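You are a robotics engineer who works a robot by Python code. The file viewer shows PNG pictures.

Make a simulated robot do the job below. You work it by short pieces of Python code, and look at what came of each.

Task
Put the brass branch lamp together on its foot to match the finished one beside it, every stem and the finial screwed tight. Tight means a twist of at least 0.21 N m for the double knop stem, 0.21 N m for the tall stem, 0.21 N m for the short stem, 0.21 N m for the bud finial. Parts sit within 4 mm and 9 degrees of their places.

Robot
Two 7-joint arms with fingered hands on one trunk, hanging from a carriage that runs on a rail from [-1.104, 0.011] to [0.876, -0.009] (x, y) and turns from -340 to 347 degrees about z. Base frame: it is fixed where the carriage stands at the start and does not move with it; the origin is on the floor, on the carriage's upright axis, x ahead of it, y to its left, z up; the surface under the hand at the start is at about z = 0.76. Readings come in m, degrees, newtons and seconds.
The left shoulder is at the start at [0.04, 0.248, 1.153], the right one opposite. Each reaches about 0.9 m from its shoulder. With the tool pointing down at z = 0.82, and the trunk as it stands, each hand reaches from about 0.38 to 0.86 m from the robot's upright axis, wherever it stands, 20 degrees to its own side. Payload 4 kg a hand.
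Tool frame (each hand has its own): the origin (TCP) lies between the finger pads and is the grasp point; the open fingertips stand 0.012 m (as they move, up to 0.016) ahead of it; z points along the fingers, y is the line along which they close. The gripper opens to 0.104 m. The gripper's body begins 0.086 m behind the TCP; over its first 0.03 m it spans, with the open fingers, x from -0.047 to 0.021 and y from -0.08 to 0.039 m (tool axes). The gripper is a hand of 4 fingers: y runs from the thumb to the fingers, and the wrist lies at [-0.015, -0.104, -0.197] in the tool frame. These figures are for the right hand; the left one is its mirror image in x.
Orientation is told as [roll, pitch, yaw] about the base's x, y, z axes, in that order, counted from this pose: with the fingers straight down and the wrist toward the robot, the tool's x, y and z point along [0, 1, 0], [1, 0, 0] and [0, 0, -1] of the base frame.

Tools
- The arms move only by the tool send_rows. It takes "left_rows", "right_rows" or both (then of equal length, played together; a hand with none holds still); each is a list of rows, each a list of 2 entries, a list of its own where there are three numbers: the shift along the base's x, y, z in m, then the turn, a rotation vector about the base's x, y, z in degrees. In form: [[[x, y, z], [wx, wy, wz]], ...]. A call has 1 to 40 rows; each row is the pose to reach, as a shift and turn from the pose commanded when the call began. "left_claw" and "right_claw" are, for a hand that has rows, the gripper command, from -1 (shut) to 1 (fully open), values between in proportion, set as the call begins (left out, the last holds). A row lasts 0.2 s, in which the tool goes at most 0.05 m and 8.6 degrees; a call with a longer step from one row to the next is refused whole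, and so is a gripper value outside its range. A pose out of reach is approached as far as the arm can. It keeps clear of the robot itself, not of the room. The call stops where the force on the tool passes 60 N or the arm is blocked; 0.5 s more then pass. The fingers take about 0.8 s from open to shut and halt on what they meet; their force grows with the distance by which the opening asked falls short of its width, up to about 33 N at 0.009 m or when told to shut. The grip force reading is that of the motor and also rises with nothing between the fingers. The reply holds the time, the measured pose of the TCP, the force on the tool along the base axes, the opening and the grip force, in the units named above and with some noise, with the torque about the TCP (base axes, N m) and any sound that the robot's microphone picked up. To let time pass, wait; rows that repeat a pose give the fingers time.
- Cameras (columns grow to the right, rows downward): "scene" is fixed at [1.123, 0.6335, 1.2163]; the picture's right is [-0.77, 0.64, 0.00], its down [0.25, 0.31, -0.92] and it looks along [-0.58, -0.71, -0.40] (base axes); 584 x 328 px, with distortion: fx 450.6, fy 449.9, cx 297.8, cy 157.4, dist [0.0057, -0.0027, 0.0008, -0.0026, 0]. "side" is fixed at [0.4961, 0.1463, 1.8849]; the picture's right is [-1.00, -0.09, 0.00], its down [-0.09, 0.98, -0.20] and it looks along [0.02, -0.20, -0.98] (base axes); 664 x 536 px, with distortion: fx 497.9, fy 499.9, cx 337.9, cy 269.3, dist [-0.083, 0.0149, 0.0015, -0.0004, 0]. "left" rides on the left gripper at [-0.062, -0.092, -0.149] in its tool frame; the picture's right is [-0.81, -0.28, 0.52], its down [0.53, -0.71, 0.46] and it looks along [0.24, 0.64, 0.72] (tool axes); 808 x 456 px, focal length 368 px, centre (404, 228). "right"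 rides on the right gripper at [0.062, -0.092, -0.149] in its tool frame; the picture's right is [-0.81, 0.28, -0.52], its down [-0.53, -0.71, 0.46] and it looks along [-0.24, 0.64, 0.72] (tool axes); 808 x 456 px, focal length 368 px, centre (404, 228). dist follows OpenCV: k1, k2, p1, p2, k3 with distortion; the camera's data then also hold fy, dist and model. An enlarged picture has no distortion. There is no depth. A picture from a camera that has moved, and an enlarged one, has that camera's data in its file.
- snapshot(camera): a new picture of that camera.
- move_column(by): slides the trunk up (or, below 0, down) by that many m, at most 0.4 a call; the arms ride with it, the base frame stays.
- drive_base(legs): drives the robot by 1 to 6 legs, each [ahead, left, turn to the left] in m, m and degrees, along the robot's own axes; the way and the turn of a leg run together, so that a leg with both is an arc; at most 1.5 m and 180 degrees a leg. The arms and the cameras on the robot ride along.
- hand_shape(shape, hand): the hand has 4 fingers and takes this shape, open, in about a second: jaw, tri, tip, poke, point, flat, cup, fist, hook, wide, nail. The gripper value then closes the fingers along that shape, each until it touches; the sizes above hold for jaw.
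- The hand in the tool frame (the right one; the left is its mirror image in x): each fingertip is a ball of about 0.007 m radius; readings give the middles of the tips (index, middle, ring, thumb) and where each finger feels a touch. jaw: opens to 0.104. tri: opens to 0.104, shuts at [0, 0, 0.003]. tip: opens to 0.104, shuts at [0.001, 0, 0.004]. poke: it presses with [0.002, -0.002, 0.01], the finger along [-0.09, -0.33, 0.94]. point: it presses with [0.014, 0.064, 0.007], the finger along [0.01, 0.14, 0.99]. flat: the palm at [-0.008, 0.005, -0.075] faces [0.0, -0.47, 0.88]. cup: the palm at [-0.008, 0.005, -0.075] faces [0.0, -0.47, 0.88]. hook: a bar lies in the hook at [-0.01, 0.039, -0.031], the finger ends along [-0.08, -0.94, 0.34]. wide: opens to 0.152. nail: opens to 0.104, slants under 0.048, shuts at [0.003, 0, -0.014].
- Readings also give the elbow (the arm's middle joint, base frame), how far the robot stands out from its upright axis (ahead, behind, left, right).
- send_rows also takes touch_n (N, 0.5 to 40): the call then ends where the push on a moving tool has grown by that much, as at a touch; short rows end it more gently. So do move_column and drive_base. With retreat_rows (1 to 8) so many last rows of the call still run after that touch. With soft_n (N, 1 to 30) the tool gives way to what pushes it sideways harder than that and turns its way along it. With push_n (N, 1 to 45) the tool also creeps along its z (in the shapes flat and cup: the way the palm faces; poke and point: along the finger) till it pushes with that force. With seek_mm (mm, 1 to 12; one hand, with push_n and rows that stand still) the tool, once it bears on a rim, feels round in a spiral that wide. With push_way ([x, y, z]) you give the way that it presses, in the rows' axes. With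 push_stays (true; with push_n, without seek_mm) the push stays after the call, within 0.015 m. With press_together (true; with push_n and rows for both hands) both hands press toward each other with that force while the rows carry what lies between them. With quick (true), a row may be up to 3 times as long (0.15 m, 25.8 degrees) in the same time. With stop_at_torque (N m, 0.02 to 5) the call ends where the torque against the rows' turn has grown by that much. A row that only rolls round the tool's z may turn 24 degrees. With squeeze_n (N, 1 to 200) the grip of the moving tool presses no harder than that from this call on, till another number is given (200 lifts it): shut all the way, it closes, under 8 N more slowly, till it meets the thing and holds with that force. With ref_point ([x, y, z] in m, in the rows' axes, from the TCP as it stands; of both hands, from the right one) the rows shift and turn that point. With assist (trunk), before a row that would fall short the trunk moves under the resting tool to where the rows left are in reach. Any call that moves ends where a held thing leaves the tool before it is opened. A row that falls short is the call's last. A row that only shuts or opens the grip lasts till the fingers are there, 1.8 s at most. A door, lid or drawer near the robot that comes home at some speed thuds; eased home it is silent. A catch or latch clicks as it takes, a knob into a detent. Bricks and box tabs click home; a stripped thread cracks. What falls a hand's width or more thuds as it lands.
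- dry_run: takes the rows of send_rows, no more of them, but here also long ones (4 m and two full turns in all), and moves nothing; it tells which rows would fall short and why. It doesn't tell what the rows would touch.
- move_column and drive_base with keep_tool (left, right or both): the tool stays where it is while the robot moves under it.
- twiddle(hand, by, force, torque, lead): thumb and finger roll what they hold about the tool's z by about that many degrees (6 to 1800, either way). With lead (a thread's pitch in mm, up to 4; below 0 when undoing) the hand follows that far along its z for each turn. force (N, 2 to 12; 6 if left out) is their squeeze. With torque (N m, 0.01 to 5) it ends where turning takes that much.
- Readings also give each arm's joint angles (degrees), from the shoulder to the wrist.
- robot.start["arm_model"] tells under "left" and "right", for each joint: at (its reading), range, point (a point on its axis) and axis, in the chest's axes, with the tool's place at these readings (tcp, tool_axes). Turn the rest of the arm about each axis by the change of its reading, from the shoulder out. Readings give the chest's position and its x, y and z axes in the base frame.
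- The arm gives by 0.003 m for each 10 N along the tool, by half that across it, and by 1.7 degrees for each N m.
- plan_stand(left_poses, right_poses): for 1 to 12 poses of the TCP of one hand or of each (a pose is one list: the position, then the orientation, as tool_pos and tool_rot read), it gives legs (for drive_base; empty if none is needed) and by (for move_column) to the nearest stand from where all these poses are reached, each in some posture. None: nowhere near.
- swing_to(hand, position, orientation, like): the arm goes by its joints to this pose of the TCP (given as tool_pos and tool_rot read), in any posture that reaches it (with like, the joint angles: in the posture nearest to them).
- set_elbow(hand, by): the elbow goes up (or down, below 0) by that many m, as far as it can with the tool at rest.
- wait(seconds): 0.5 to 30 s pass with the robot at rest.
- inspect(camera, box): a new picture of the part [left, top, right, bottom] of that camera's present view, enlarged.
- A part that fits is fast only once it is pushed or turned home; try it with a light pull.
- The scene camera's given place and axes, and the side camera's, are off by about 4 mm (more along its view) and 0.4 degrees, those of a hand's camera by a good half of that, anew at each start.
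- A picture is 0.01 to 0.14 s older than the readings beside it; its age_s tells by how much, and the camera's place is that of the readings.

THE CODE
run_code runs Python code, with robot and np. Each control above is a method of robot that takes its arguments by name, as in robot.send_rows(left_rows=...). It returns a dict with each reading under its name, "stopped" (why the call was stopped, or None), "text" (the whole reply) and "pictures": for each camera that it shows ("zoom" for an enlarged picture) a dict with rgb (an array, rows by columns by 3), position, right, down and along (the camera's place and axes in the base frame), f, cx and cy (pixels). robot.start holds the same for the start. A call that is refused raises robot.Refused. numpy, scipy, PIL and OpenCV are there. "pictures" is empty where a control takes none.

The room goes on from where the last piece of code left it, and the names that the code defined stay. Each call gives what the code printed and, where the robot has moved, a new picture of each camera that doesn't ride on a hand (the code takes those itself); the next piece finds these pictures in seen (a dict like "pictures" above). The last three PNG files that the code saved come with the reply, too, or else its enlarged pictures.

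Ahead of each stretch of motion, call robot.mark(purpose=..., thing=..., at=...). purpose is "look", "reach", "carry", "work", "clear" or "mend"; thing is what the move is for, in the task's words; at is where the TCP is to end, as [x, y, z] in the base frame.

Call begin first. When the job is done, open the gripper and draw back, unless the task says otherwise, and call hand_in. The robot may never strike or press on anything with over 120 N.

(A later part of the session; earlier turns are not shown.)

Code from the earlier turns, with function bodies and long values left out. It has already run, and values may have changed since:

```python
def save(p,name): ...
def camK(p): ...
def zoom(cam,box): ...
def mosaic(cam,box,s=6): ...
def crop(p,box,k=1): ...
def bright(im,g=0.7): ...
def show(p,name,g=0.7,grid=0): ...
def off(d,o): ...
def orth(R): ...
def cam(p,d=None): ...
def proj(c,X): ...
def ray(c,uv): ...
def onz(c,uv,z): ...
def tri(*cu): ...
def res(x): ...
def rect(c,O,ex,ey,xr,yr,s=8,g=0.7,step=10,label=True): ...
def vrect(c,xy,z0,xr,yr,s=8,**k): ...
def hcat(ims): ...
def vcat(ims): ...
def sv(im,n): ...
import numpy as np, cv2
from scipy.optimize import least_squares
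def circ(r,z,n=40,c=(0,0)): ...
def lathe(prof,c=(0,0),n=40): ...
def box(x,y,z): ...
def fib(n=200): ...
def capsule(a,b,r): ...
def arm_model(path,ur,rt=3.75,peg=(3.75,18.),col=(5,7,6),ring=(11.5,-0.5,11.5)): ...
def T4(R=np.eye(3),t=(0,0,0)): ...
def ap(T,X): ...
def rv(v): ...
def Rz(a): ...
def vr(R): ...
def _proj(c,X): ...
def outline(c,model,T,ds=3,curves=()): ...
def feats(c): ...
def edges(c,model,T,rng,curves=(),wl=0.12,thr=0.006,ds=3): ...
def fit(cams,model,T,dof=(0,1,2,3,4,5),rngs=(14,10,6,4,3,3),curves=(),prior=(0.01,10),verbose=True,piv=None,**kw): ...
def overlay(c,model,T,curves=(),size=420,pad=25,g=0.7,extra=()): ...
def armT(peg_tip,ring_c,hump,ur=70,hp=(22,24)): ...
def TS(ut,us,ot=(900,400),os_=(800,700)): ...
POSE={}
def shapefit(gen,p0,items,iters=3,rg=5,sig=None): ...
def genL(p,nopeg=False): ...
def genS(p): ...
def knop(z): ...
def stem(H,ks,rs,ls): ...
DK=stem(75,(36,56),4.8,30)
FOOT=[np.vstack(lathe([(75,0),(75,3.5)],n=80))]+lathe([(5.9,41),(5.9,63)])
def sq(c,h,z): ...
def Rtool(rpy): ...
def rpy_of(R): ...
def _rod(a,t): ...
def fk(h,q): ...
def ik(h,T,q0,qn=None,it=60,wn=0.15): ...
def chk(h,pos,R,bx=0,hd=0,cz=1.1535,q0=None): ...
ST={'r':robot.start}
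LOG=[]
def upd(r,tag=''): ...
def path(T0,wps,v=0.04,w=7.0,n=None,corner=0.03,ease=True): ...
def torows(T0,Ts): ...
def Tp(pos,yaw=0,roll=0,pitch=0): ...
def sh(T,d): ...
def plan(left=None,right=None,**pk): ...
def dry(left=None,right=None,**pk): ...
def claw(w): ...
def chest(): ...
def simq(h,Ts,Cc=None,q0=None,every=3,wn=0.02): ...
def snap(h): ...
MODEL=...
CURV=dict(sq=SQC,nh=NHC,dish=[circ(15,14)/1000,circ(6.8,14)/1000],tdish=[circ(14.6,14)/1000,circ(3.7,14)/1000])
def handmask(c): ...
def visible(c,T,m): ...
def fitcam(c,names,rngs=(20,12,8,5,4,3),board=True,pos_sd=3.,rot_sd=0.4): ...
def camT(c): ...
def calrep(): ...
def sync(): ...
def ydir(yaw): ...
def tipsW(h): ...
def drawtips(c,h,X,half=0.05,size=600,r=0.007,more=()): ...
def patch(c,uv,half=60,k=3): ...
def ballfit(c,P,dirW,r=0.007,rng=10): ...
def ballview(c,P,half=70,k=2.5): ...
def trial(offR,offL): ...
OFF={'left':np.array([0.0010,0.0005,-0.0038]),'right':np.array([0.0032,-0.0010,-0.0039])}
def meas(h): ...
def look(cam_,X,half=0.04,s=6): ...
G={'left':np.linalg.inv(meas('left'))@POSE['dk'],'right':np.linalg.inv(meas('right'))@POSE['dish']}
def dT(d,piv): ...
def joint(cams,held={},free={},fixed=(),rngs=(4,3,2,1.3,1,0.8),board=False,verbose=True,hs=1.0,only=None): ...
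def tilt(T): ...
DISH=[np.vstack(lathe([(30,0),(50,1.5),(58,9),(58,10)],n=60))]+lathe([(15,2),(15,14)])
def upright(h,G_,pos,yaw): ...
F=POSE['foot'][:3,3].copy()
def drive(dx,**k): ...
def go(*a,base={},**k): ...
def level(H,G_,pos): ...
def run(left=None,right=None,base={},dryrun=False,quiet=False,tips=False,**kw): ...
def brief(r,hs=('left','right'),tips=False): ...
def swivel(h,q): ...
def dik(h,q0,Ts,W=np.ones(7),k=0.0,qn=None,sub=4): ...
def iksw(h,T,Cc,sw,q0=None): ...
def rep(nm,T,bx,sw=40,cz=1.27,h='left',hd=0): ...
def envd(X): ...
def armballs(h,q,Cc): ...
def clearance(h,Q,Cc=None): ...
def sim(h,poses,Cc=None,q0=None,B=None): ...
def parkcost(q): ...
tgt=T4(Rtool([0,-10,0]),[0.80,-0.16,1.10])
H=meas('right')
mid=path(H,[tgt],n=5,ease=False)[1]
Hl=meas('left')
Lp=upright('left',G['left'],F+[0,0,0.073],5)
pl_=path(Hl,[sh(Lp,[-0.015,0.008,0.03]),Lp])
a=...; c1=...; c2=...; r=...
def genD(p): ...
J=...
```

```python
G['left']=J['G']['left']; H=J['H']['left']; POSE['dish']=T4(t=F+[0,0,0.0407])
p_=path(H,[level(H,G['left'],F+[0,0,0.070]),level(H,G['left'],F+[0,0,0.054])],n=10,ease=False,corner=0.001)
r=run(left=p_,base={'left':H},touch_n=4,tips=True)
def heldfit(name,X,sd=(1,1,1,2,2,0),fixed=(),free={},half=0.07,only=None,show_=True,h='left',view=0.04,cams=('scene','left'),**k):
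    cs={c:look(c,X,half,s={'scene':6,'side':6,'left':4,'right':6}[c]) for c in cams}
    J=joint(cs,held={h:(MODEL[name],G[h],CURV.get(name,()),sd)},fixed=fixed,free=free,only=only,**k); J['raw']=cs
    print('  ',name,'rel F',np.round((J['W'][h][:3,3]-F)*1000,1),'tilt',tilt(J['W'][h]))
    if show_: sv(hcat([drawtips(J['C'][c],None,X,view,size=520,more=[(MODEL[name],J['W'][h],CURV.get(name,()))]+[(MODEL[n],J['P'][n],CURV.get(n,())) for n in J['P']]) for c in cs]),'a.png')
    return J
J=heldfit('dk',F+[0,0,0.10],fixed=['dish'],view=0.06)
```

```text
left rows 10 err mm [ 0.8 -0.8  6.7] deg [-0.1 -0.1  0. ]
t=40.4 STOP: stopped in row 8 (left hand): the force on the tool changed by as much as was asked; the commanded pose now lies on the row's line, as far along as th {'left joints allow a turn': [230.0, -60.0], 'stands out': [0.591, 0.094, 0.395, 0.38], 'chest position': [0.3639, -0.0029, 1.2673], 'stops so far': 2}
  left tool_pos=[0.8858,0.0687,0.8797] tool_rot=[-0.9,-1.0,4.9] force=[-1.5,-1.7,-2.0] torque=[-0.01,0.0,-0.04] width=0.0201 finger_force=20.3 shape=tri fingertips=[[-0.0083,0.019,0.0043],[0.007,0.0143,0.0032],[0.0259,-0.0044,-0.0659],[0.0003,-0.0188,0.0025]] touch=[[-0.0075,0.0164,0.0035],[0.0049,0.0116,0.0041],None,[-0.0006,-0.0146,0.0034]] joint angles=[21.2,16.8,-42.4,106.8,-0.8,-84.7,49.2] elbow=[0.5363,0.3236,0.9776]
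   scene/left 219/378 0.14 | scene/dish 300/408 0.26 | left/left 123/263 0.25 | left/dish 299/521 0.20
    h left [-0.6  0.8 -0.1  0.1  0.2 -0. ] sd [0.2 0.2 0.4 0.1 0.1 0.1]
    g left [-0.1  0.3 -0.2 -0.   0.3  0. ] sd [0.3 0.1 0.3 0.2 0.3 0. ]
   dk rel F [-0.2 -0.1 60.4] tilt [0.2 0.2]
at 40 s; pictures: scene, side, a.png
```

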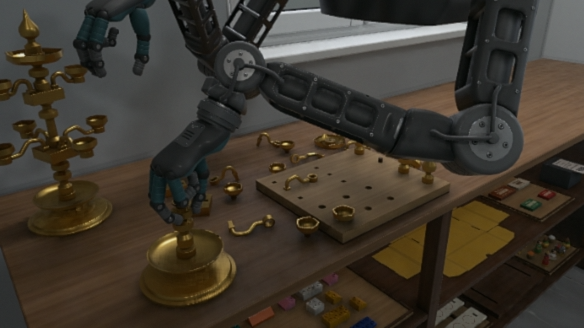

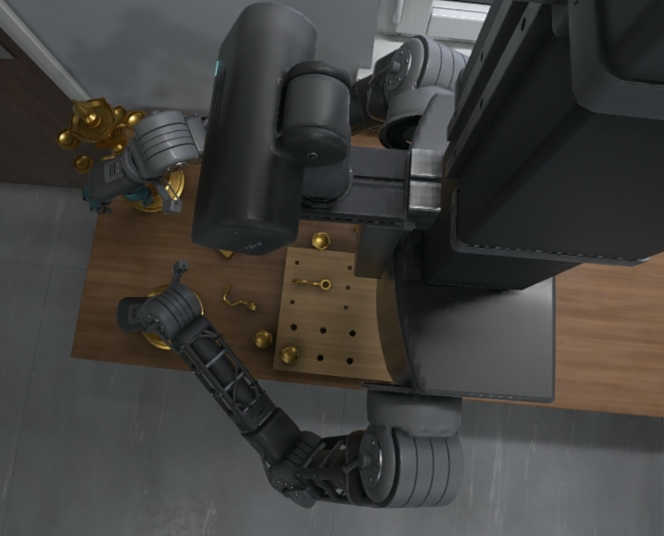

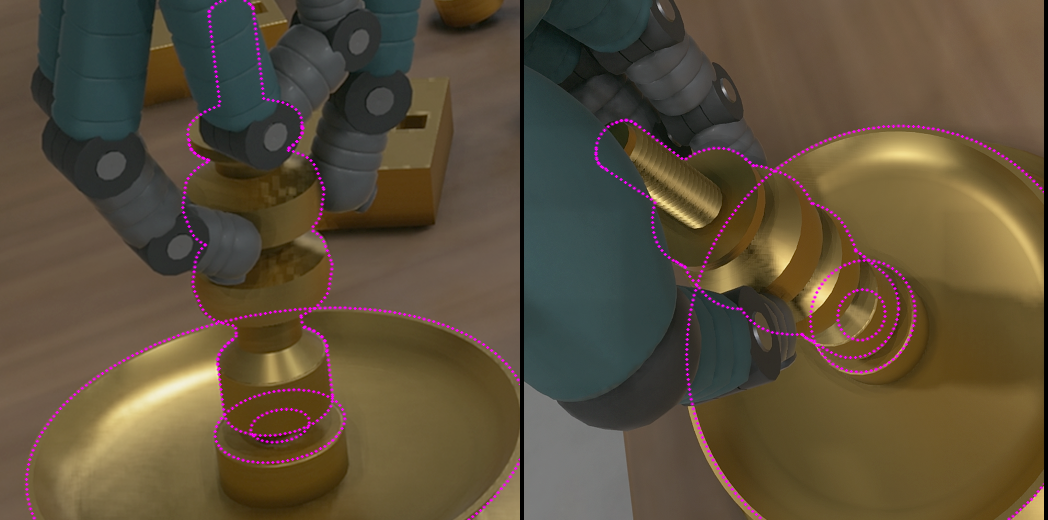

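```python
def spin(H,axis_xy,deg,step=8.0,dz=0.0,ease=True):
    n=int(np.ceil(abs(deg)/step))+(2 if ease else 0); k=np.arange(n); sp=np.minimum(1,np.minimum((k+1)/2,(n-k)/2)) if ease else np.ones(n); s=np.cumsum(sp)/sp.sum()
    p=np.array([axis_xy[0],axis_xy[1],0])
    return [sh(T4(Rz(deg*t),p-Rz(deg*t)@p)@H,[0,0,dz*t]) for t in s]
G['left']=J['G']['left']; H=J['H']['left']
p_=spin(H,F,-180); Q=sim('left',p_); print(np.round(Q[::5]))
if run(left=p_,base={'left':H},dryrun=True):
    robot.mark(purpose='work',thing='double knop stem',at=H[:3,3].tolist())
    r=run(left=p_,base={'left':H},push_n=3,stop_at_torque=0.25,tips=True)
    print([l for l in r['text'].split('\n') if not l.startswith(('left_','right_'))])
    J=heldfit('dk',F+[0,0,0.10],fixed=['dish'],view=0.06)
```

```text
sim left [  64.    2.  -68.   40.   82. -112. -137.] e 0.000 sw 61 min j2 2 elb [0.7  0.23 1.13] {}
[[  21.   18.  -42.  107.    2.  -82.   46.]
 [  27.   28.  -44.  104.   34.  -66.   10.]
 [  38.   29.  -48.   90.   68.  -67.  -37.]
 [  48.   21.  -52.   71.   84.  -85.  -77.]
 [  59.    9.  -60.   50.   86. -103. -112.]]
25 rows: every row is in reach
   left rows 25 err mm [-1.2 -0.4 -1.7] deg [-0.2  0.2 -0.1]
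t=45.9  {'left joints allow a turn': [40.0, -240.0], 'stands out': [0.699, 0.094, 0.316, 0.38], 'chest position': [0.3633, -0.0028, 1.2674], 'stops so far': 2}
  left tool_pos=[0.8875,0.0594,0.8779] tool_rot=[-0.6,-1.1,-175.2] force=[-5.3,-1.7,1.5] torque=[-0.02,0.07,0.04] width=0.0214 finger_force=19.8 shape=tri fingertips=[[-0.0082,0.0209,0.0029],[0.0104,0.0141,0.0038],[0.0259,-0.0044,-0.0659],[0.0003,-0.0176,0.0018]] touch=[[-0.0088,0.0173,0.0039],[0.0065,0.0111,0.0039],None,[-0.0013,-0.0124,0.0022]] joint angles=[62.8,1.4,-65.0,40.4,79.3,-113.0,-136.7] elbow=[0.6993,0.2284,1.1299]
['clock: 45.9', "left joints allow a turn about the tool's z of: [40.0, -240.0]", 'trunk travel left (down, up): [-0.389, 0.374]', 'robot x, y, heading: [0.3615, -0.0031, 0.4]', 'stands out: [0.699, 0.094, 0.316, 0.38]', 'chest position: [0.3633, -0.0028, 1.2674]', 'chest axes: [[1.0, 0.0071, -0.0008], [-0.0071, 1.0, -0.0002], [0.0008, 0.0002, 1.0]]', 'stops so far: 2']
   scene/left 312/376 0.14 | scene/dish 291/408 0.26 | left/left 145/264 0.29 | left/dish 343/628 0.13
    h left [ 2.   1.3  1.6  0.1  0.1 -0. ] sd [0.1 0.2 0.2 0.1 0.1 0.1]
    g left [-0.3 -0.8  0.2  0.3 -0.5  0. ] sd [0.3 0.1 0.3 0.1 0.2 0. ]
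   dk rel F [ 0.3  1.2 60.5] tilt [0.3 0.5]
at 46 s; pictures: scene, side, a.png
```

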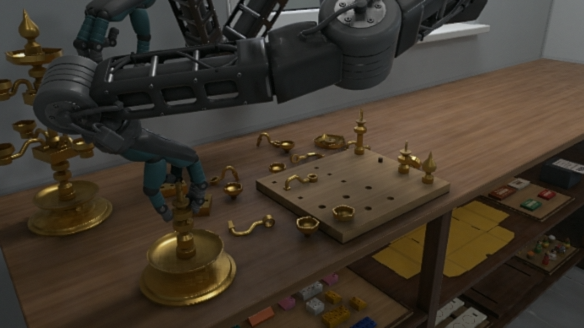

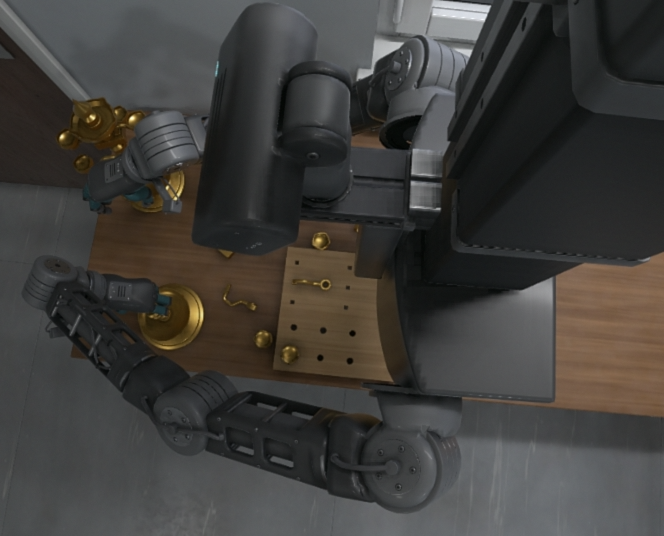

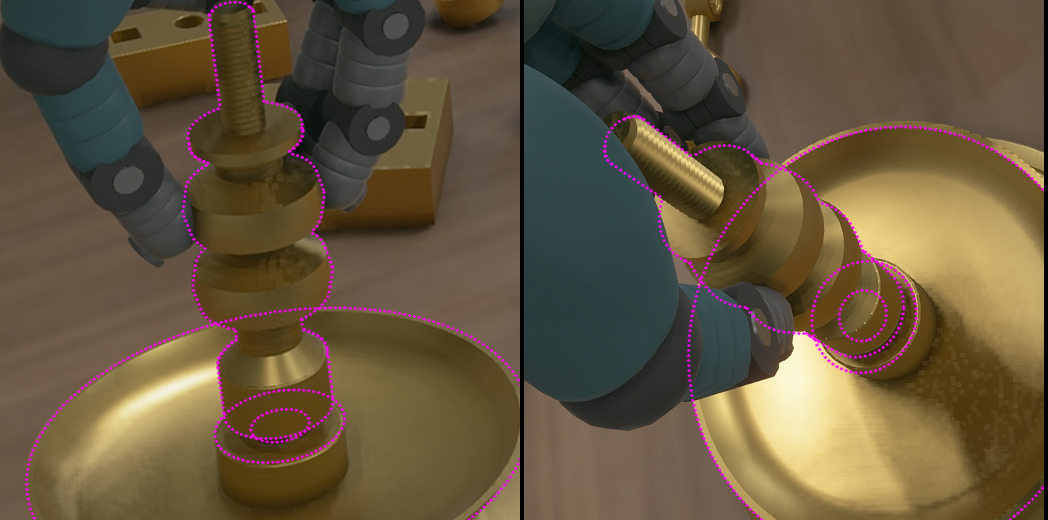

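```python
def height(name,z0,a=None,show_=False):
    a=look('scene',F+[0,0,z0+0.045],0.07) if a is None else a
    T=fit([a],MODEL[name],T4(t=F+[0,0,z0]),dof=(0,2),rngs=(8,5,3,3),verbose=False)
    print('   %s height %.2f  dx %.2f'%(name,(T[2,3]-F[2])*1000,(T[0,3]-F[0])*1000))
    if show_: sv(overlay(a,MODEL[name],T,size=600),'a.png')
    return T[2,3]-F[2]
z=height('dk',0.060,J['raw']['scene'])
H=J['H']['left']
zt=F[2]+z+0.056+0.003
H1=Tp([F[0],F[1],zt],-175)
p_=[H]+path(H,[H1],n=1)
r=run(left=p_+[H1],base={'left':H},left_claw=claw(0.046),quiet=True)
def rolls(deg,step,ease=True):
    n=int(np.ceil(abs(deg)/step))+(1 if ease else 0); k=np.arange(n); sp=np.minimum(1,np.minimum((k+1)/2,(n-k)/2)) if ease else np.ones(n); s=np.cumsum(sp)/sp.sum()
    return [[[0,0,0],[0,0,float(deg*t)]] for t in s]
def send(rows,quiet=False,tips=False,**k):
    r=upd(robot.send_rows(left_rows=rows,**k),'send'); sync()
    if not quiet: brief(r,['left'],tips)
    return r
z=height('dk',z)
r=send(rolls(180,20),tips=True); print((meas('left')[:3,3]-F)*1000)
z=height('dk',z,show_=True)
```

```text
dk height 59.50  dx -0.04
   dk height 59.53  dx 0.00
t=51.1  {'left joints allow a turn': [220.0, -60.0], 'stands out': [0.591, 0.094, 0.425, 0.38], 'chest position': [0.3642, -0.0026, 1.2666], 'stops so far': 2}
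  left tool_pos=[0.8876,0.064,0.8743] tool_rot=[0.0,0.2,5.1] force=[0.7,0.2,0.2] torque=[0.01,-0.01,0.04] width=0.0467 finger_force=0.0 shape=tri fingertips=[[-0.0088,0.0293,0.0046],[0.0086,0.0295,0.003],[0.0247,-0.0073,-0.0555],[0.0001,-0.0306,0.003]] joint angles=[30.8,22.6,-53.2,104.8,6.8,-85.2,58.8] elbow=[0.5745,0.3469,1.0093]
[  0.6666  -0.6571 114.3   ]
   dk height 59.42  dx 0.01
at 51 s; pictures: scene, side, a.png
```

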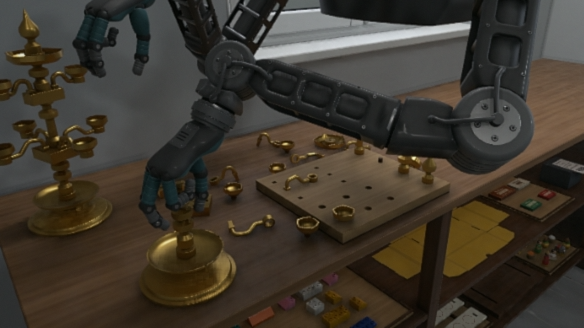

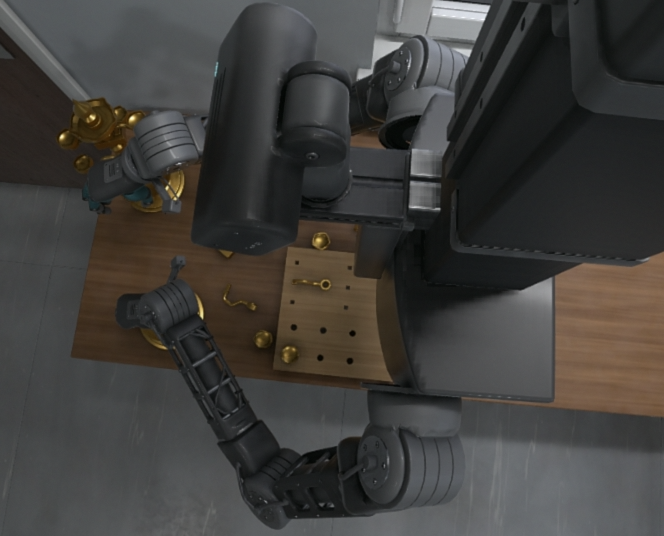

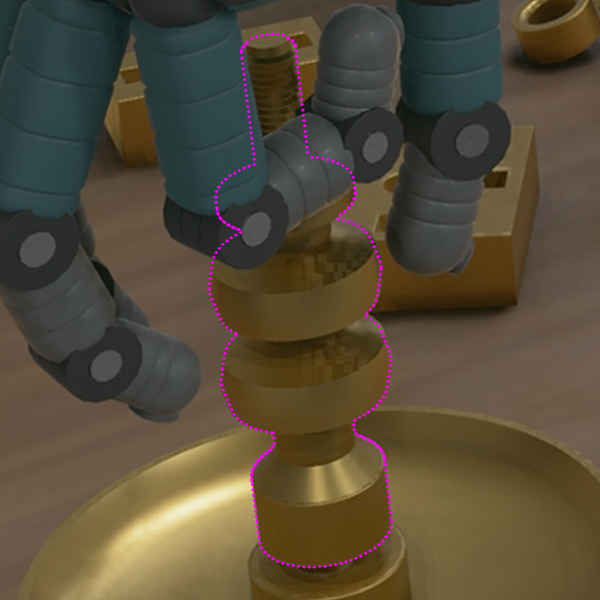

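```python
Z0=[[0,0,0],[0,0,0]]
def shift(rows,d): return [[[float(a+b) for a,b in zip(s,d)],w] for s,w in rows]
def yawL(): return ST['r']['left_tool_rot'][2]
def stroke(deg,step=15,tq=0.15,pre=None,sq=20,quiet=False):
    rows=[Z0]+rolls(-deg,step)
    if pre is not None: rows=shift(rows,pre)
    y0=yawL(); r=send(rows,quiet=True,left_claw=-1,squeeze_n=sq,stop_at_torque=tq)
    d=(y0-yawL())%360; d=d-360 if d>300 else d
    print('  stroke %.0f'%d,'t=%.1f'%r['clock'],'F',r['left_force'],'T',r['left_torque'],'grip',r['left_finger_force'],'pos',np.round((meas('left')[:3,3]-F)*1000,1),r['stopped'] and r['stopped'][:130],[l for l in r['text'].split('\n') if 'sound' in l or 'heard' in l or 'leant' in l])
    return r,d
def back(deg,w=0.046,dz=0.0):
    rows=[Z0]+[[[0,0,float(dz)],[0,0,0]]]*(dz!=0)+shift(rolls(deg,21),[0,0,dz])
    r=send(rows,quiet=True,left_claw=claw(w)); print('  back t=%.1f'%r['clock'],'yaw',yawL(),'pos',np.round((meas('left')[:3,3]-F)*1000,1),r['left_joint angles'],r['stopped']); return r
r=send([[[-0.0004,0.0004,0.0032],[0,0,0]]],quiet=True,left_claw=claw(0.036))
r,d=stroke(180); z=height('dk',z-0.0009)
```

```text
stroke 180 t=55.8 F [-4.0, -1.7, 0.8] T [-0.03, 0.05, 0.02] grip 20.2 pos [ -4.1  -1.5 118.6] None []
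   dk height 58.64  dx -0.06
at 56 s; pictures: scene, side, 320_zoom.png, 321_zoom.png, 322_zoom.png
```

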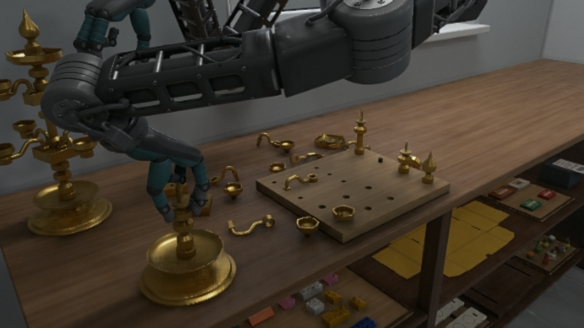

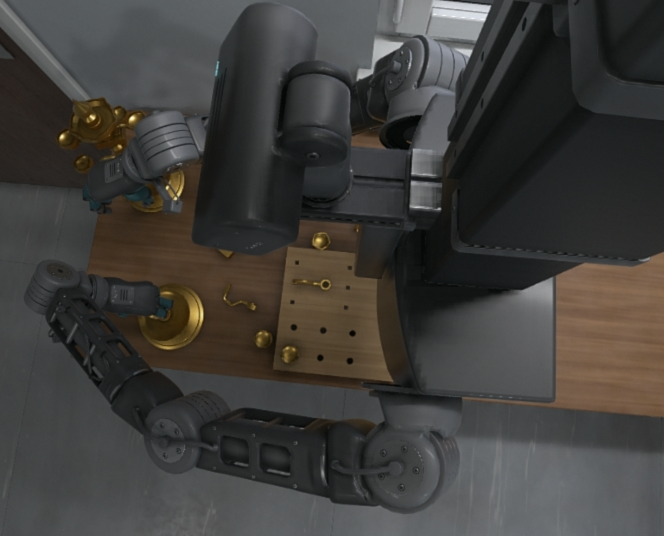

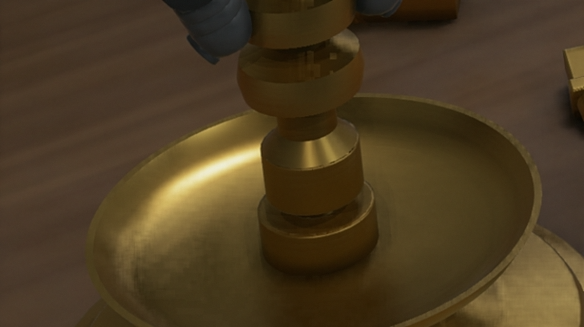

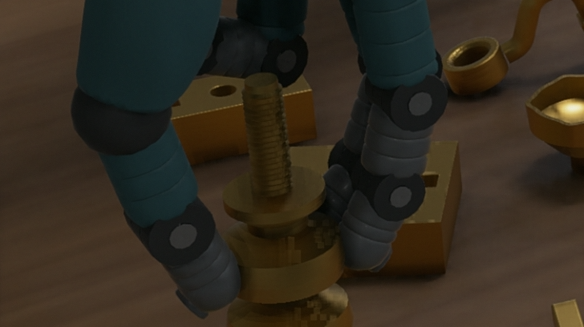

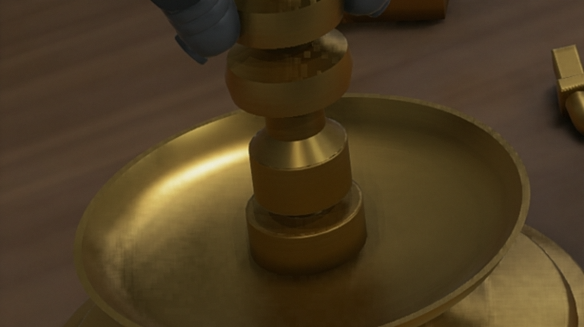

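```python
def tiny(): sv(np.zeros((8,8,3),np.uint8),'t.png')
d=180
for i in range(4):
    r=back(d,dz=-0.0009)
    if r['stopped']: break
    r,d=stroke(180); z=height('dk',z-0.0009*d/180)
    if r['stopped']: break
tiny()
```

```text
back t=59.5 yaw 5.1 pos [ -1.1  -0.2 119.7] [31.5, 23.4, -53.9, 105.5, 7.7, -85.4, 59.8] None
  stroke 180 t=63.8 F [-2.5, -0.3, 0.0] T [-0.02, 0.06, 0.04] grip 20.1 pos [ -2.4  -2.8 118.2] None []
   dk height 57.75  dx -0.03
  back t=67.5 yaw 5.4 pos [  0.3   0.2 117.2] [32.3, 23.9, -55.0, 105.1, 8.3, -85.3, 60.9] None
  stroke 181 t=72.0 F [-1.2, -3.3, 0.9] T [-0.02, 0.05, 0.07] grip 20.6 pos [ -0.6  -1.8 116.8] None []
   dk height 56.84  dx -0.06
  back t=76.2 yaw 5.9 pos [ -1.8  -0.2 117.2] [30.5, 22.6, -52.9, 105.4, 6.6, -85.8, 59.4] None
  stroke 180 t=80.0 F [-2.6, -0.4, 0.1] T [0.0, 0.06, 0.04] grip 20.1 pos [ -2.1  -0.4 116.8] None []
   dk height 55.99  dx -0.06
  back t=83.9 yaw 5.7 pos [ -1.2  -2.3 115.8] [32.0, 23.5, -54.9, 105.1, 7.5, -85.5, 61.0] None
  stroke 180 t=88.1 F [-2.4, -0.4, -0.2] T [-0.04, 0.08, 0.04] grip 20.0 pos [ -2.3  -0.8 115.5] None []
   dk height 55.17  dx -0.03
at 88 s; pictures: scene, side, t.png
```

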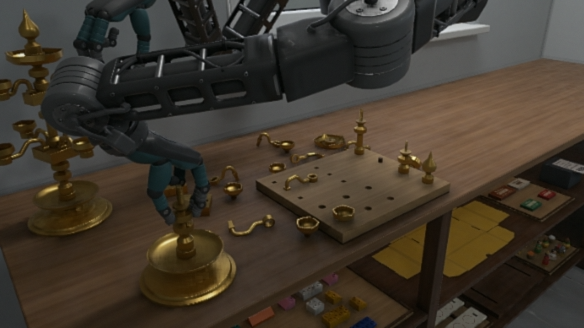

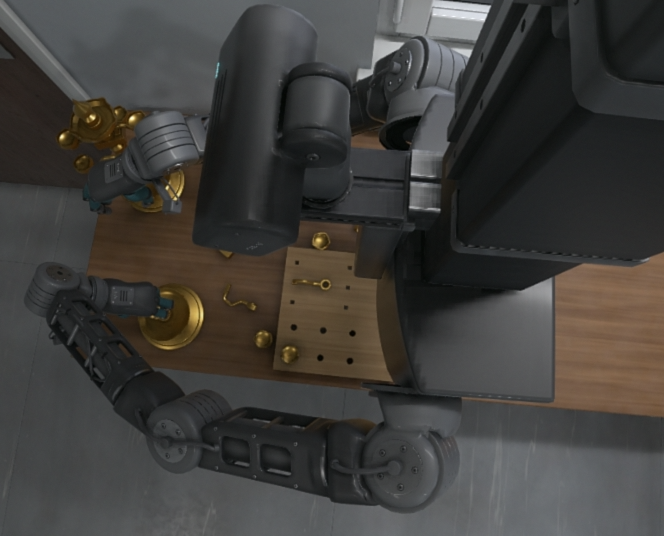

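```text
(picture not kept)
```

```python
r=back(180,dz=-0.0005)
r,d=stroke(180,step=7,tq=0.14,sq=30); z=height('dk',z-0.0004); tiny()
```

```text
back t=91.8 yaw 5.8 pos [ -1.7  -0.8 116.4] [31.4, 23.3, -54.1, 105.2, 7.5, -85.6, 60.6] None
  stroke 180 t=98.8 F [-2.5, -1.4, 1.0] T [0.0, 0.07, 0.03] grip 29.9 pos [ -2.3  -1.  114.8] None []
   dk height 54.26  dx -0.00
at 99 s; pictures: scene, side, t.png
```

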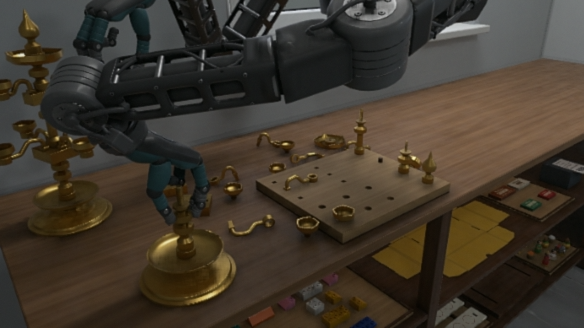

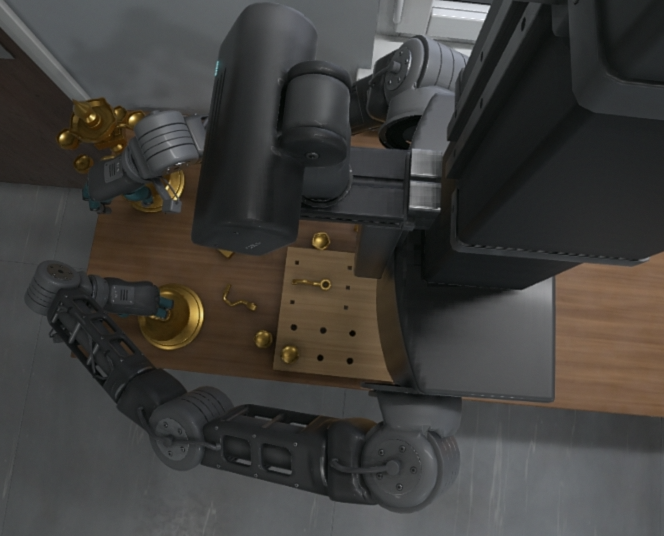

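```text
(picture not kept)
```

```python
r=back(180,dz=-0.0005)
r,d=stroke(180,step=7,tq=0.14,sq=30); z=height('dk',z-0.0003,show_=True)
```

```text
back t=102.9 yaw 5.7 pos [ -0.4  -2.3 115.6] [30.1, 22.2, -52.8, 104.8, 5.9, -85.5, 59.1] None
  stroke 56 t=106.6 F [-0.5, 1.1, 1.1] T [-0.02, -0.03, 0.16] grip 30.7 pos [ -1.4  -0.6 114.5] stopped in row 11 (left hand): the torque grew by the amount asked; the commanded pose is now the measured one []
   dk height 53.88  dx 0.17
at 107 s; pictures: scene, side, a.png
```

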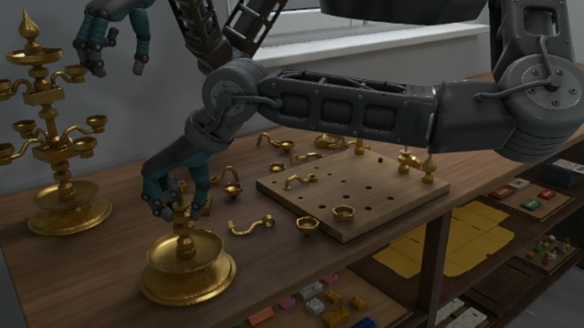

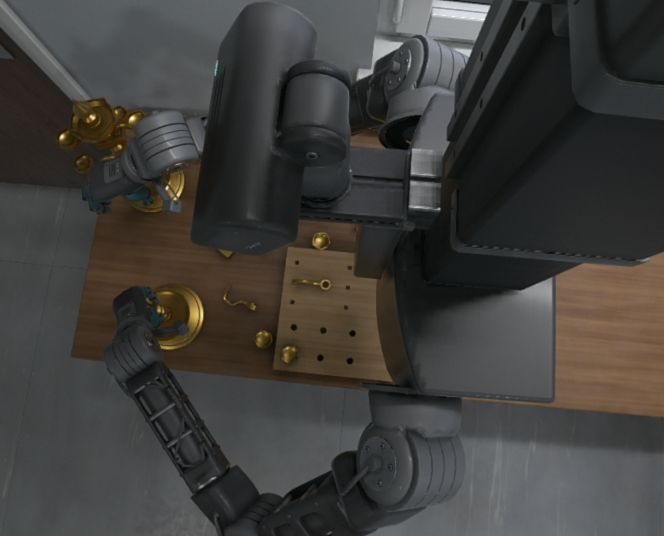

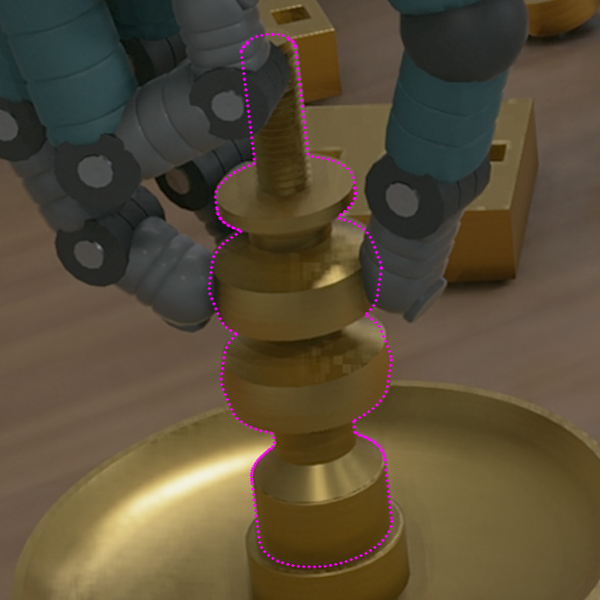

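```python
def tighten(target=0.32,maxdeg=40,step=2.0):
    t0=ST['r']['left_torque'][2]; y0=yawL()
    r=send(rolls(-maxdeg,step,ease=False),quiet=True,stop_at_torque=float(max(0.04,target-t0)))
    print('  turned %.1f'%((y0-yawL()+180)%360-180),'F',r['left_force'],'T',r['left_torque'],r['left_finger_force'],r['left_fingertips'],r['stopped'],[l for l in r['text'].split('\n') if not l.startswith(('left','right','clock','trunk','robot','stands','chest','stop'))]); return r
a0=look('scene',F+[0,0,0.02],0.09)
r=tighten()
a1=look('scene',F+[0,0,0.02],0.09)
sv(hcat([bright(a0['rgb']),bright(a1['rgb']),np.clip(128+4*(a1['rgb'].astype(int)-a0['rgb']),0,255).astype(np.uint8)])[::,::],'a.png')
```

```text
turned 39.7 F [-9.8, 1.1, 2.1] T [0.04, 0.02, 0.24] 30.0 [[-0.0068, 0.01, 0.0029], [0.0075, 0.0183, 0.0026], [0.0254, -0.0046, -0.0664], [-0.0019, -0.0184, 0.0026]] None []
at 113 s; pictures: scene, side
```

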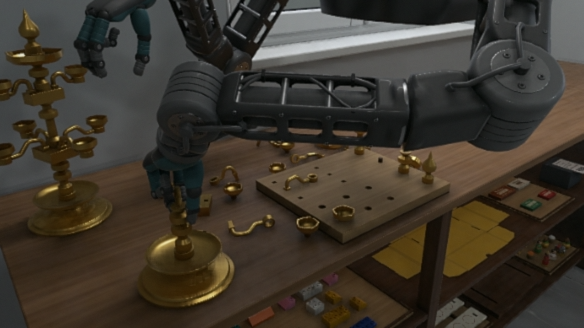

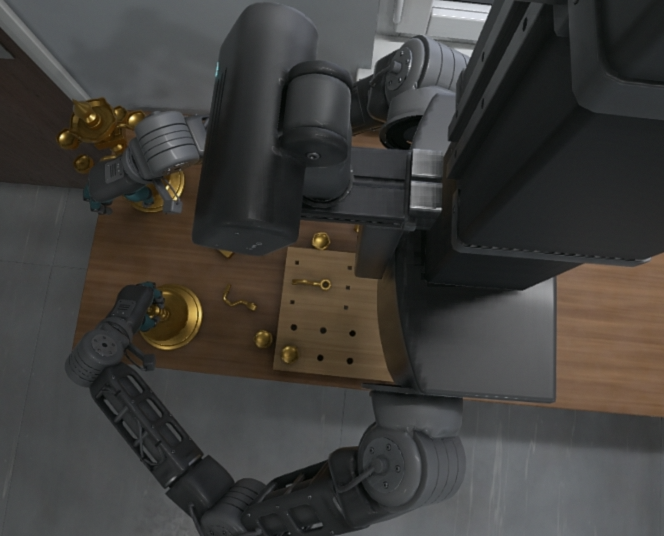

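```python
def footfit(a=None):
    a=look('scene',F+[0,0,0.03],0.1) if a is None else a
    T=fit([a],FOOT[:1],T4(t=F+FB),dof=(0,1),rngs=(25,15,8,4,3),verbose=False); return T[:3,3]-FB
FB=np.zeros(3); FB=footfit(a0)-F; print('bias',FB)
F1=footfit(a1); print((F1-F)*1000)
im=hcat([bright(a0['rgb']),bright(a1['rgb'])]); print(im.shape)
sv(cv2.resize(im,None,fx=0.9,fy=0.9,interpolation=cv2.INTER_AREA),'b.png')
print(meas('left')[:3,3]-F1, ST['r']['left_touch'])
```

```text
bias [-0.0005 -0.0013  0.    ]
[3.421  0.6009 0.    ]
(678, 1364, 3)
[-0.0108 -0.0024  0.1128] [[-0.0048, 0.0077, 0.0031], [0.0079, 0.0137, 0.0022], None, [0.001, -0.014, 0.0017]]
at 113 s; pictures: b.png
```

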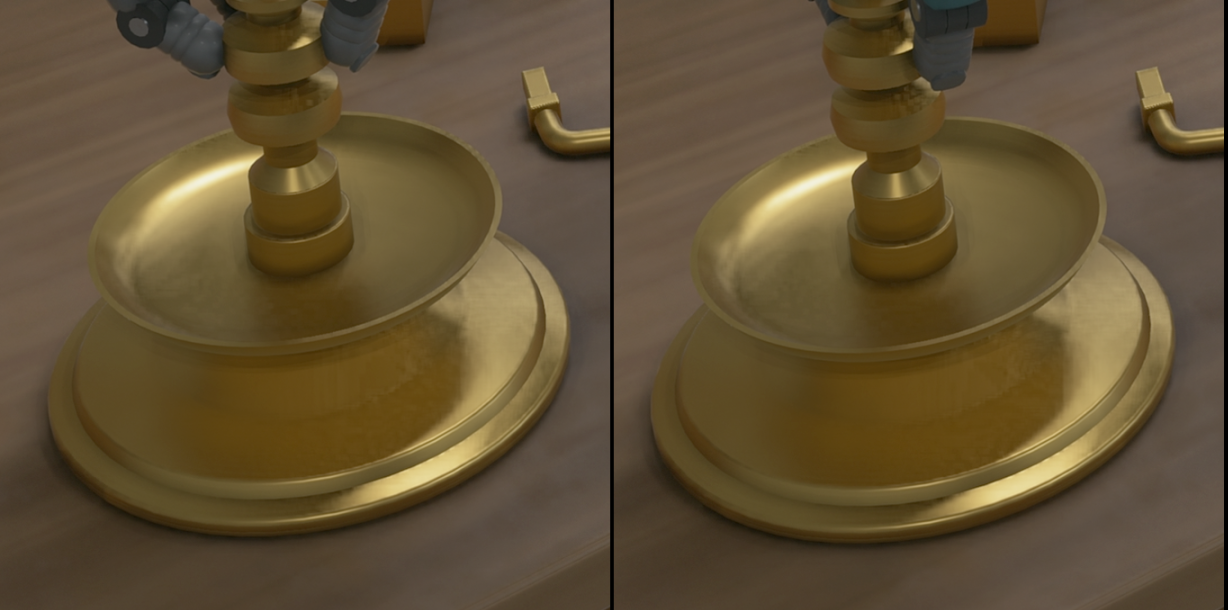

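```python
for t,rr in LOG[-16:]:
    if rr.get('left_touch') and rr['left_finger_force']>5:
        tp=np.array(rr['left_fingertips'])[[0,1,3]]*1000; tc=[np.round(np.array(x)*1000,1).tolist() for x in rr['left_touch'] if x]
        print(rr['clock'],rr['left_tool_rot'],rr['left_force'],rr['left_torque'],rr['left_finger_force'],rr['left_width'],np.round(tp,1).tolist(),tc)
c1=look('left',F+[0,0,0.11],0.05,s=4); a=look('scene',F+[0,0,0.12],0.06); c2=look('right',F+[0,0,0.11],0.06)
sv(hcat([drawtips(c,None,F+[0.003,0,0.115],0.045,size=500) for c in (a,c1,c2)]),'a.png')
```

```text
55.8 [0.2, -0.3, -174.8] [-4.0, -1.7, 0.8] [-0.03, 0.05, 0.02] 20.2 0.0184 [[-8.5, 15.7, 4.6], [7.8, 15.0, 4.0], [0.6, -21.2, 3.1]] [[-7.4, 12.2, 4.2], [7.0, 10.8, 3.7], [-0.6, -16.9, 2.3]]
63.8 [0.0, -0.3, -175.0] [-2.5, -0.3, 0.0] [-0.02, 0.06, 0.04] 20.1 0.0208 [[-9.9, 17.2, 3.7], [9.3, 16.8, 3.8], [0.6, -19.9, 2.1]] [[-6.4, 14.1, 4.3], [7.2, 12.7, 3.6], [-1.2, -14.2, 2.6]]
72.0 [0.1, -0.2, -175.2] [-1.2, -3.3, 0.9] [-0.02, 0.05, 0.07] 20.6 0.0188 [[-9.9, 17.0, 4.2], [8.8, 17.0, 3.5], [0.5, -20.1, 2.6]] [[-7.1, 14.5, 4.4], [6.5, 13.3, 4.0], [-0.7, -15.5, 3.5]]
80.0 [0.5, 0.0, -174.0] [-2.6, -0.4, 0.1] [0.0, 0.06, 0.04] 20.1 0.0184 [[-9.9, 15.8, 4.8], [8.5, 16.7, 3.8], [-0.8, -20.2, 3.0]] [[-7.6, 12.0, 3.5], [6.5, 13.2, 3.7], [-0.9, -16.0, 3.5]]
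88.1 [0.5, -0.2, -174.2] [-2.4, -0.4, -0.2] [-0.04, 0.08, 0.04] 20.0 0.02 [[-9.2, 17.4, 4.3], [9.5, 17.0, 4.0], [0.0, -19.7, 3.4]] [[-7.2, 12.4, 4.1], [7.3, 11.9, 3.6], [0.3, -15.1, 2.3]]
98.8 [-0.1, 0.0, -174.3] [-2.5, -1.4, 1.0] [0.0, 0.07, 0.03] 29.9 0.0181 [[-10.8, 15.3, 3.5], [7.8, 15.7, 3.2], [-1.1, -19.9, 3.0]] [[-7.7, 13.3, 4.2], [5.4, 13.3, 3.4], [-0.2, -15.0, 3.1]]
106.6 [-0.1, 0.0, -50.6] [-0.5, 1.1, 1.1] [-0.02, -0.03, 0.16] 30.7 0.0173 [[-13.2, 14.0, 4.5], [8.0, 17.0, 2.3], [-2.9, -18.9, 3.1]] [[-9.6, 12.2, 4.2], [5.0, 14.7, 3.2], [-1.8, -14.3, 3.3]]
113.1 [-0.4, -0.1, -90.3] [-9.8, 1.1, 2.1] [0.04, 0.02, 0.24] 30.0 0.0174 [[-6.8, 10.0, 2.9], [7.5, 18.3, 2.6], [-1.9, -18.4, 2.6]] [[-4.8, 7.7, 3.1], [7.9, 13.7, 2.2], [1.0, -14.0, 1.7]]
at 113 s; pictures: a.png
```

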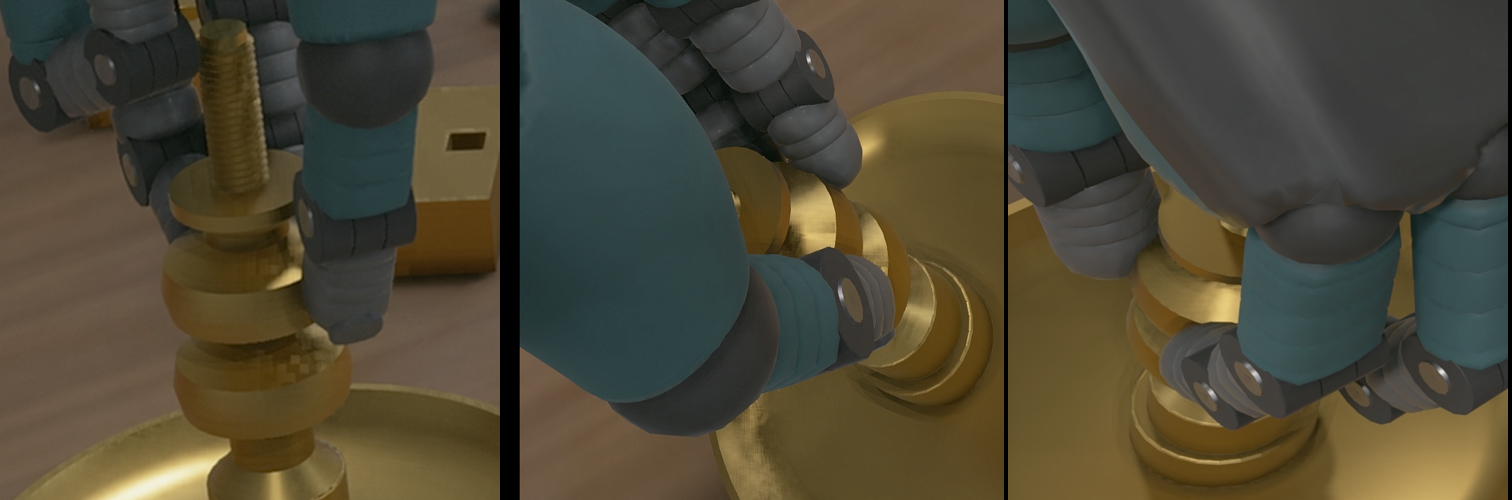

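```python
robot.mark(purpose='mend',thing='double knop stem',at=(F1+[0,0,0.113]).tolist())
r=send([Z0],quiet=True,left_claw=claw(0.044))
a=look('scene',F+[0,0,0.06],0.11); F=footfit(a); print('foot',F)
Td=fit([a],DK,T4(t=F+[0,0,0.054]),dof=(0,1),rngs=(8,5,3,3)); print(Td[:3,3]-F)
POSE['foot']=T4(t=F); POSE['stud']=T4(t=F); POSE['dish']=T4(t=F+[0,0,0.040]); POSE['dk']=T4(t=F+[0,0,0.0539])
cs={'scene':a,'left':look('left',F+[0,0,0.09],0.065,s=4)}
J=joint(cs,free={'dk':(1,1,0.3,0,0,0)},fixed=['dish'],hs=2); print('TCP-axis',(J['H']['left'][:3,3]-J['P']['dk'][:3,3])*1000,(meas('left')[:3,3]-F)*1000); tiny()
```

```text
foot [0.8914 0.0658 0.7562]
  fit ['274/408 med 0.70'] sd [0.09 0.17]
[0.0002 0.0001 0.054 ]
   scene/dk 256/382 0.20 | scene/dish 386/519 0.33 | left/dk 60/270 0.33 | left/dish 310/539 0.25
    h left [ 0.8  3.9  0.2 -0.   0.   0. ] sd [0.2 0.2 0.3 0.1 0.1 0.1]
    p dk [-0.2 -0.9 -0.2  0.   0.   0. ] sd [0.1 0.2 0.2 0.  0.  0. ]
TCP-axis [-10.5914   0.9579  60.0011] [-11.5532  -3.8542 113.5   ]
at 115 s; pictures: scene, side, t.png
```

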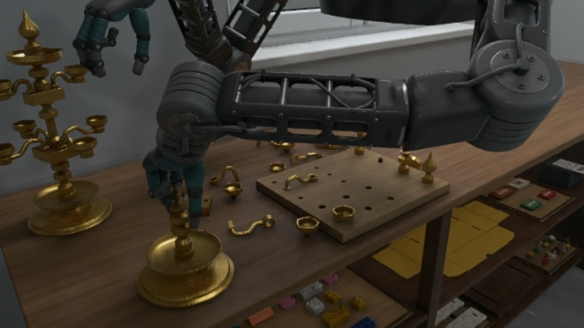

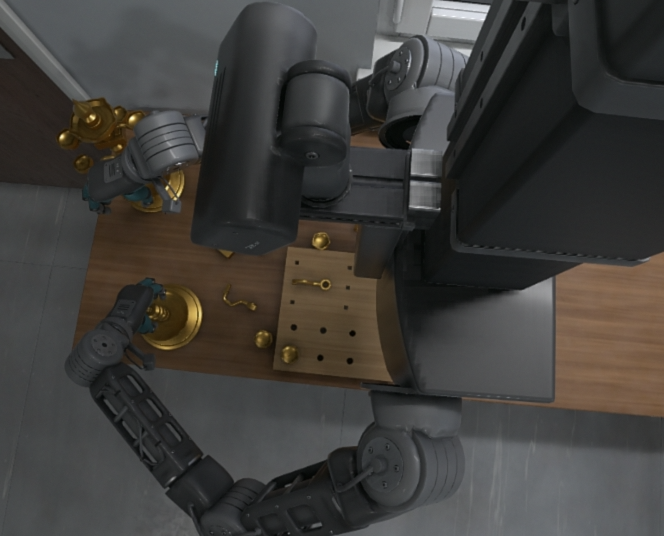

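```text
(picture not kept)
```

```python
def state(r=None):
    r=ST['r'] if r is None else r; H=meas('left'); tc=[x for x in r.get('left_touch',[]) if x]; tp=np.array(r['left_fingertips'])[[0,1,3],:2]
    s=least_squares(lambda c:np.linalg.norm(tp-c[:2],axis=1)-c[2],[0,0,0.02]); c=s.x
    rr=-H[:3,:3]@np.r_[c[:2],0]; Fv=np.array(r.get('left_mean force',r['left_force'])); Tz=r['left_torque'][2]+np.cross(rr,Fv)[2]
    print('  t=%.1f yaw %.1f'%(r['clock'],yawL()),'F',Fv,'T',r['left_torque'],'Taxis %.2f'%Tz,'grip',r['left_finger_force'],'ctr',np.round(c*1000,1),'tips',np.round(tp*1000,1).tolist(),'pos',np.round((H[:3,3]-F)*1000,1),(r['stopped'] or '')[:70],[l for l in r['text'].split('\n') if not l.startswith(('left','right','clock','trunk','robot','stands','chest','stop'))]); return Tz,c
print(ST['r']['chest position'])
robot.mark(purpose='work',thing='double knop stem',at=(F+[0,0,0.113]).tolist())
r=send([[[0.0055,0.0003,0],[0,0,0]],[[0.011,0.0006,0],[0,0,0]]],quiet=True)
r=send([Z0],quiet=True,left_claw=-1,squeeze_n=200); Tz,c=state()
for i in range(4):
    r=send(rolls(-4,2,ease=False),quiet=True); Tz,c=state()
    if Tz>0.29 or abs(c[0])>0.005: break
tiny()
```

```text
[0.3628, -0.0033, 1.2667]
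  t=117.9 yaw -90.5 F [ 0.09 -0.15  0.29] T [0.0, 0.0, 0.0] Taxis -0.00 grip 23.2 ctr [-12.7  -1.   24.4] tips [[-8.0, 22.9], [8.6, 10.8], [-0.7, -22.2]] pos [  6.8  -2.5 114.7]  []
  t=118.8 yaw -94.2 F [ 0.09 -0.15  0.29] T [-0.06, -0.03, 0.19] Taxis 0.19 grip 33.1 ctr [-3.6  4.5 17.8] tips [[-8.6, 21.6], [10.7, -6.1], [0.1, -12.9]] pos [  8.2   2.9 113.4]  []
  t=119.6 yaw -98.2 F [ 0.09 -0.15  0.29] T [-0.1, 0.01, 0.21] Taxis 0.21 grip 33.1 ctr [-1.5  5.7 18.6] tips [[-7.0, 23.4], [9.8, -9.1], [-0.9, -12.9]] pos [  8.2   2.7 115.2]  []
  t=120.3 yaw -101.9 F [ 0.09 -0.15  0.29] T [-0.11, -0.02, 0.29] Taxis 0.29 grip 32.8 ctr [ 0.3  6.2 18.7] tips [[-7.0, 23.4], [9.4, -10.1], [-2.1, -12.3]] pos [  8.5   2.2 115.2]  []
  t=121.1 yaw -105.9 F [ 0.09 -0.15  0.29] T [-0.05, -0.05, 0.31] Taxis 0.31 grip 32.2 ctr [ 1.7  5.7 19.1] tips [[-5.4, 23.5], [9.8, -11.6], [-0.5, -13.3]] pos [  9.5   0.7 114.6]  []
at 121 s; pictures: scene, side, t.png
```

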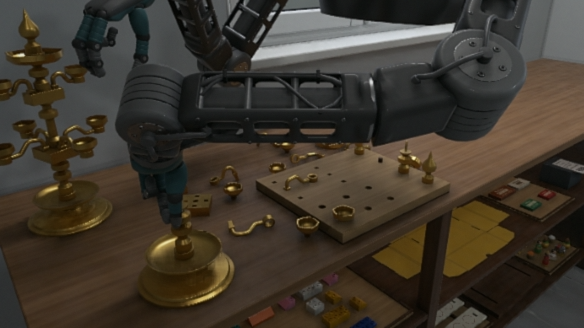

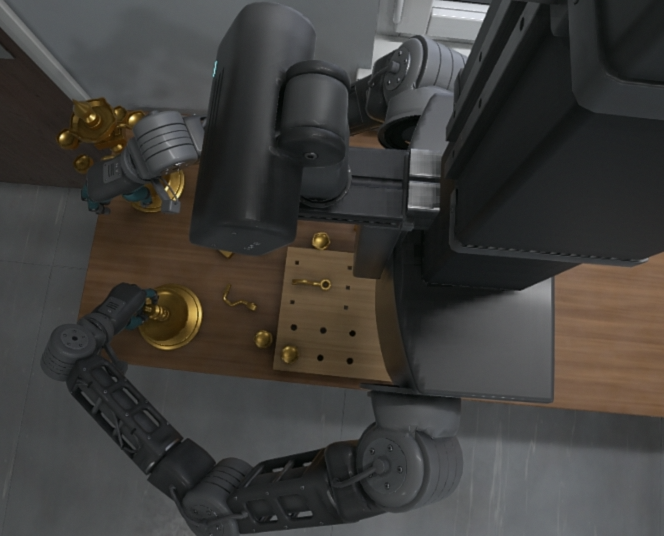

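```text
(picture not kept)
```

```python
def upd(r,tag=''):
    ST['r']={k:v for k,v in r.items() if k!='pictures'} if 'left_tool_pos' in r else ST['r']; LOG.append((tag,dict(ST['r']))); return r
ST['r']=LOG[-1][1]
for t,rr in LOG[-8:]:
    p=np.array(rr['left_tool_pos'])+OFF['left']-F; Fv=np.array(rr['left_force'])
    print(rr['clock'],np.round(p*1000,1),rr['left_tool_rot'],Fv,rr['left_torque'],'axis %.2f'%(rr['left_torque'][2]+np.cross(p,Fv)[2]),rr['left_joint angles'],[np.round(np.array(x)*1000).tolist() for x in rr.get('left_touch',[]) if x])
a=look('scene',F+[0,0,0.06],0.11); print(footfit(a)-F)
c1=look('left',F+[0,0,0.11],0.05,s=4); c2=look('right',F+[0,0,0.11],0.06)
sv(hcat([drawtips(c,None,F+[0.003,0,0.115],0.045,size=500) for c in (a,c1,c2)]),'a.png')
```

```text
113.1 [-10.8  -2.4 112.8] [-0.4, -0.1, -90.3] [-9.8  1.1  2.1] [0.04, 0.02, 0.24] axis 0.21 [46.2, 30.5, -57.9, 85.1, 81.9, -67.9, -52.6] [[-5.0, 8.0, 3.0], [8.0, 14.0, 2.0], [1.0, -14.0, 2.0]]
115.4 [-11.6  -3.9 113.5] [-0.6, 0.0, -90.0] [-0.5  0.2  0.1] [0.0, 0.01, 0.03] axis 0.03 [46.0, 30.5, -57.9, 85.4, 81.7, -67.9, -52.0] []
116.2 [  6.7  -2.1 114.6] [0.0, 0.0, -90.5] [ 0.1  0.2 -0.1] [-0.03, 0.0, 0.0] axis 0.00 [47.4, 28.8, -57.6, 81.5, 82.2, -68.6, -54.8] []
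117.9 [  6.8  -2.5 114.7] [0.1, 0.0, -90.5] [ 1.3 -0.6  0.5] [0.0, 0.0, 0.0] axis -0.00 [47.4, 28.8, -57.6, 81.6, 82.2, -68.5, -54.7] [[3.0, 9.0, 4.0]]
118.8 [  8.2   2.9 113.4] [-0.2, 0.1, -94.2] [ 4.4  5.1 -0.3] [-0.06, -0.03, 0.19] axis 0.22 [48.2, 27.9, -57.5, 79.2, 84.1, -70.9, -59.4] [[-8.0, 20.0, 4.0], [-1.0, -10.0, 1.0]]
119.6 [  8.2   2.7 115.2] [0.3, 0.1, -98.2] [ 3.7  4.9 -0.2] [-0.1, 0.01, 0.21] axis 0.24 [49.0, 27.0, -57.7, 77.5, 85.3, -72.8, -63.8] [[-8.0, 19.0, 4.0], [-2.0, -9.0, 2.0]]
120.3 [  8.5   2.2 115.2] [0.1, 0.2, -101.9] [4.3 4.1 1.5] [-0.11, -0.02, 0.29] axis 0.32 [49.9, 25.7, -57.9, 75.2, 86.6, -75.2, -67.8] [[-8.0, 19.0, 4.0], [-3.0, -9.0, 2.0]]
121.1 [  9.5   0.7 114.6] [0.0, -0.1, -105.9] [ 6.5  3.7 -0.8] [-0.05, -0.05, 0.31] axis 0.34 [50.7, 24.5, -58.1, 73.1, 87.7, -77.6, -71.9] [[-7.0, 19.0, 4.0], [-2.0, -9.0, 2.0]]
[-0. -0.  0.]
at 121 s; pictures: a.png
```

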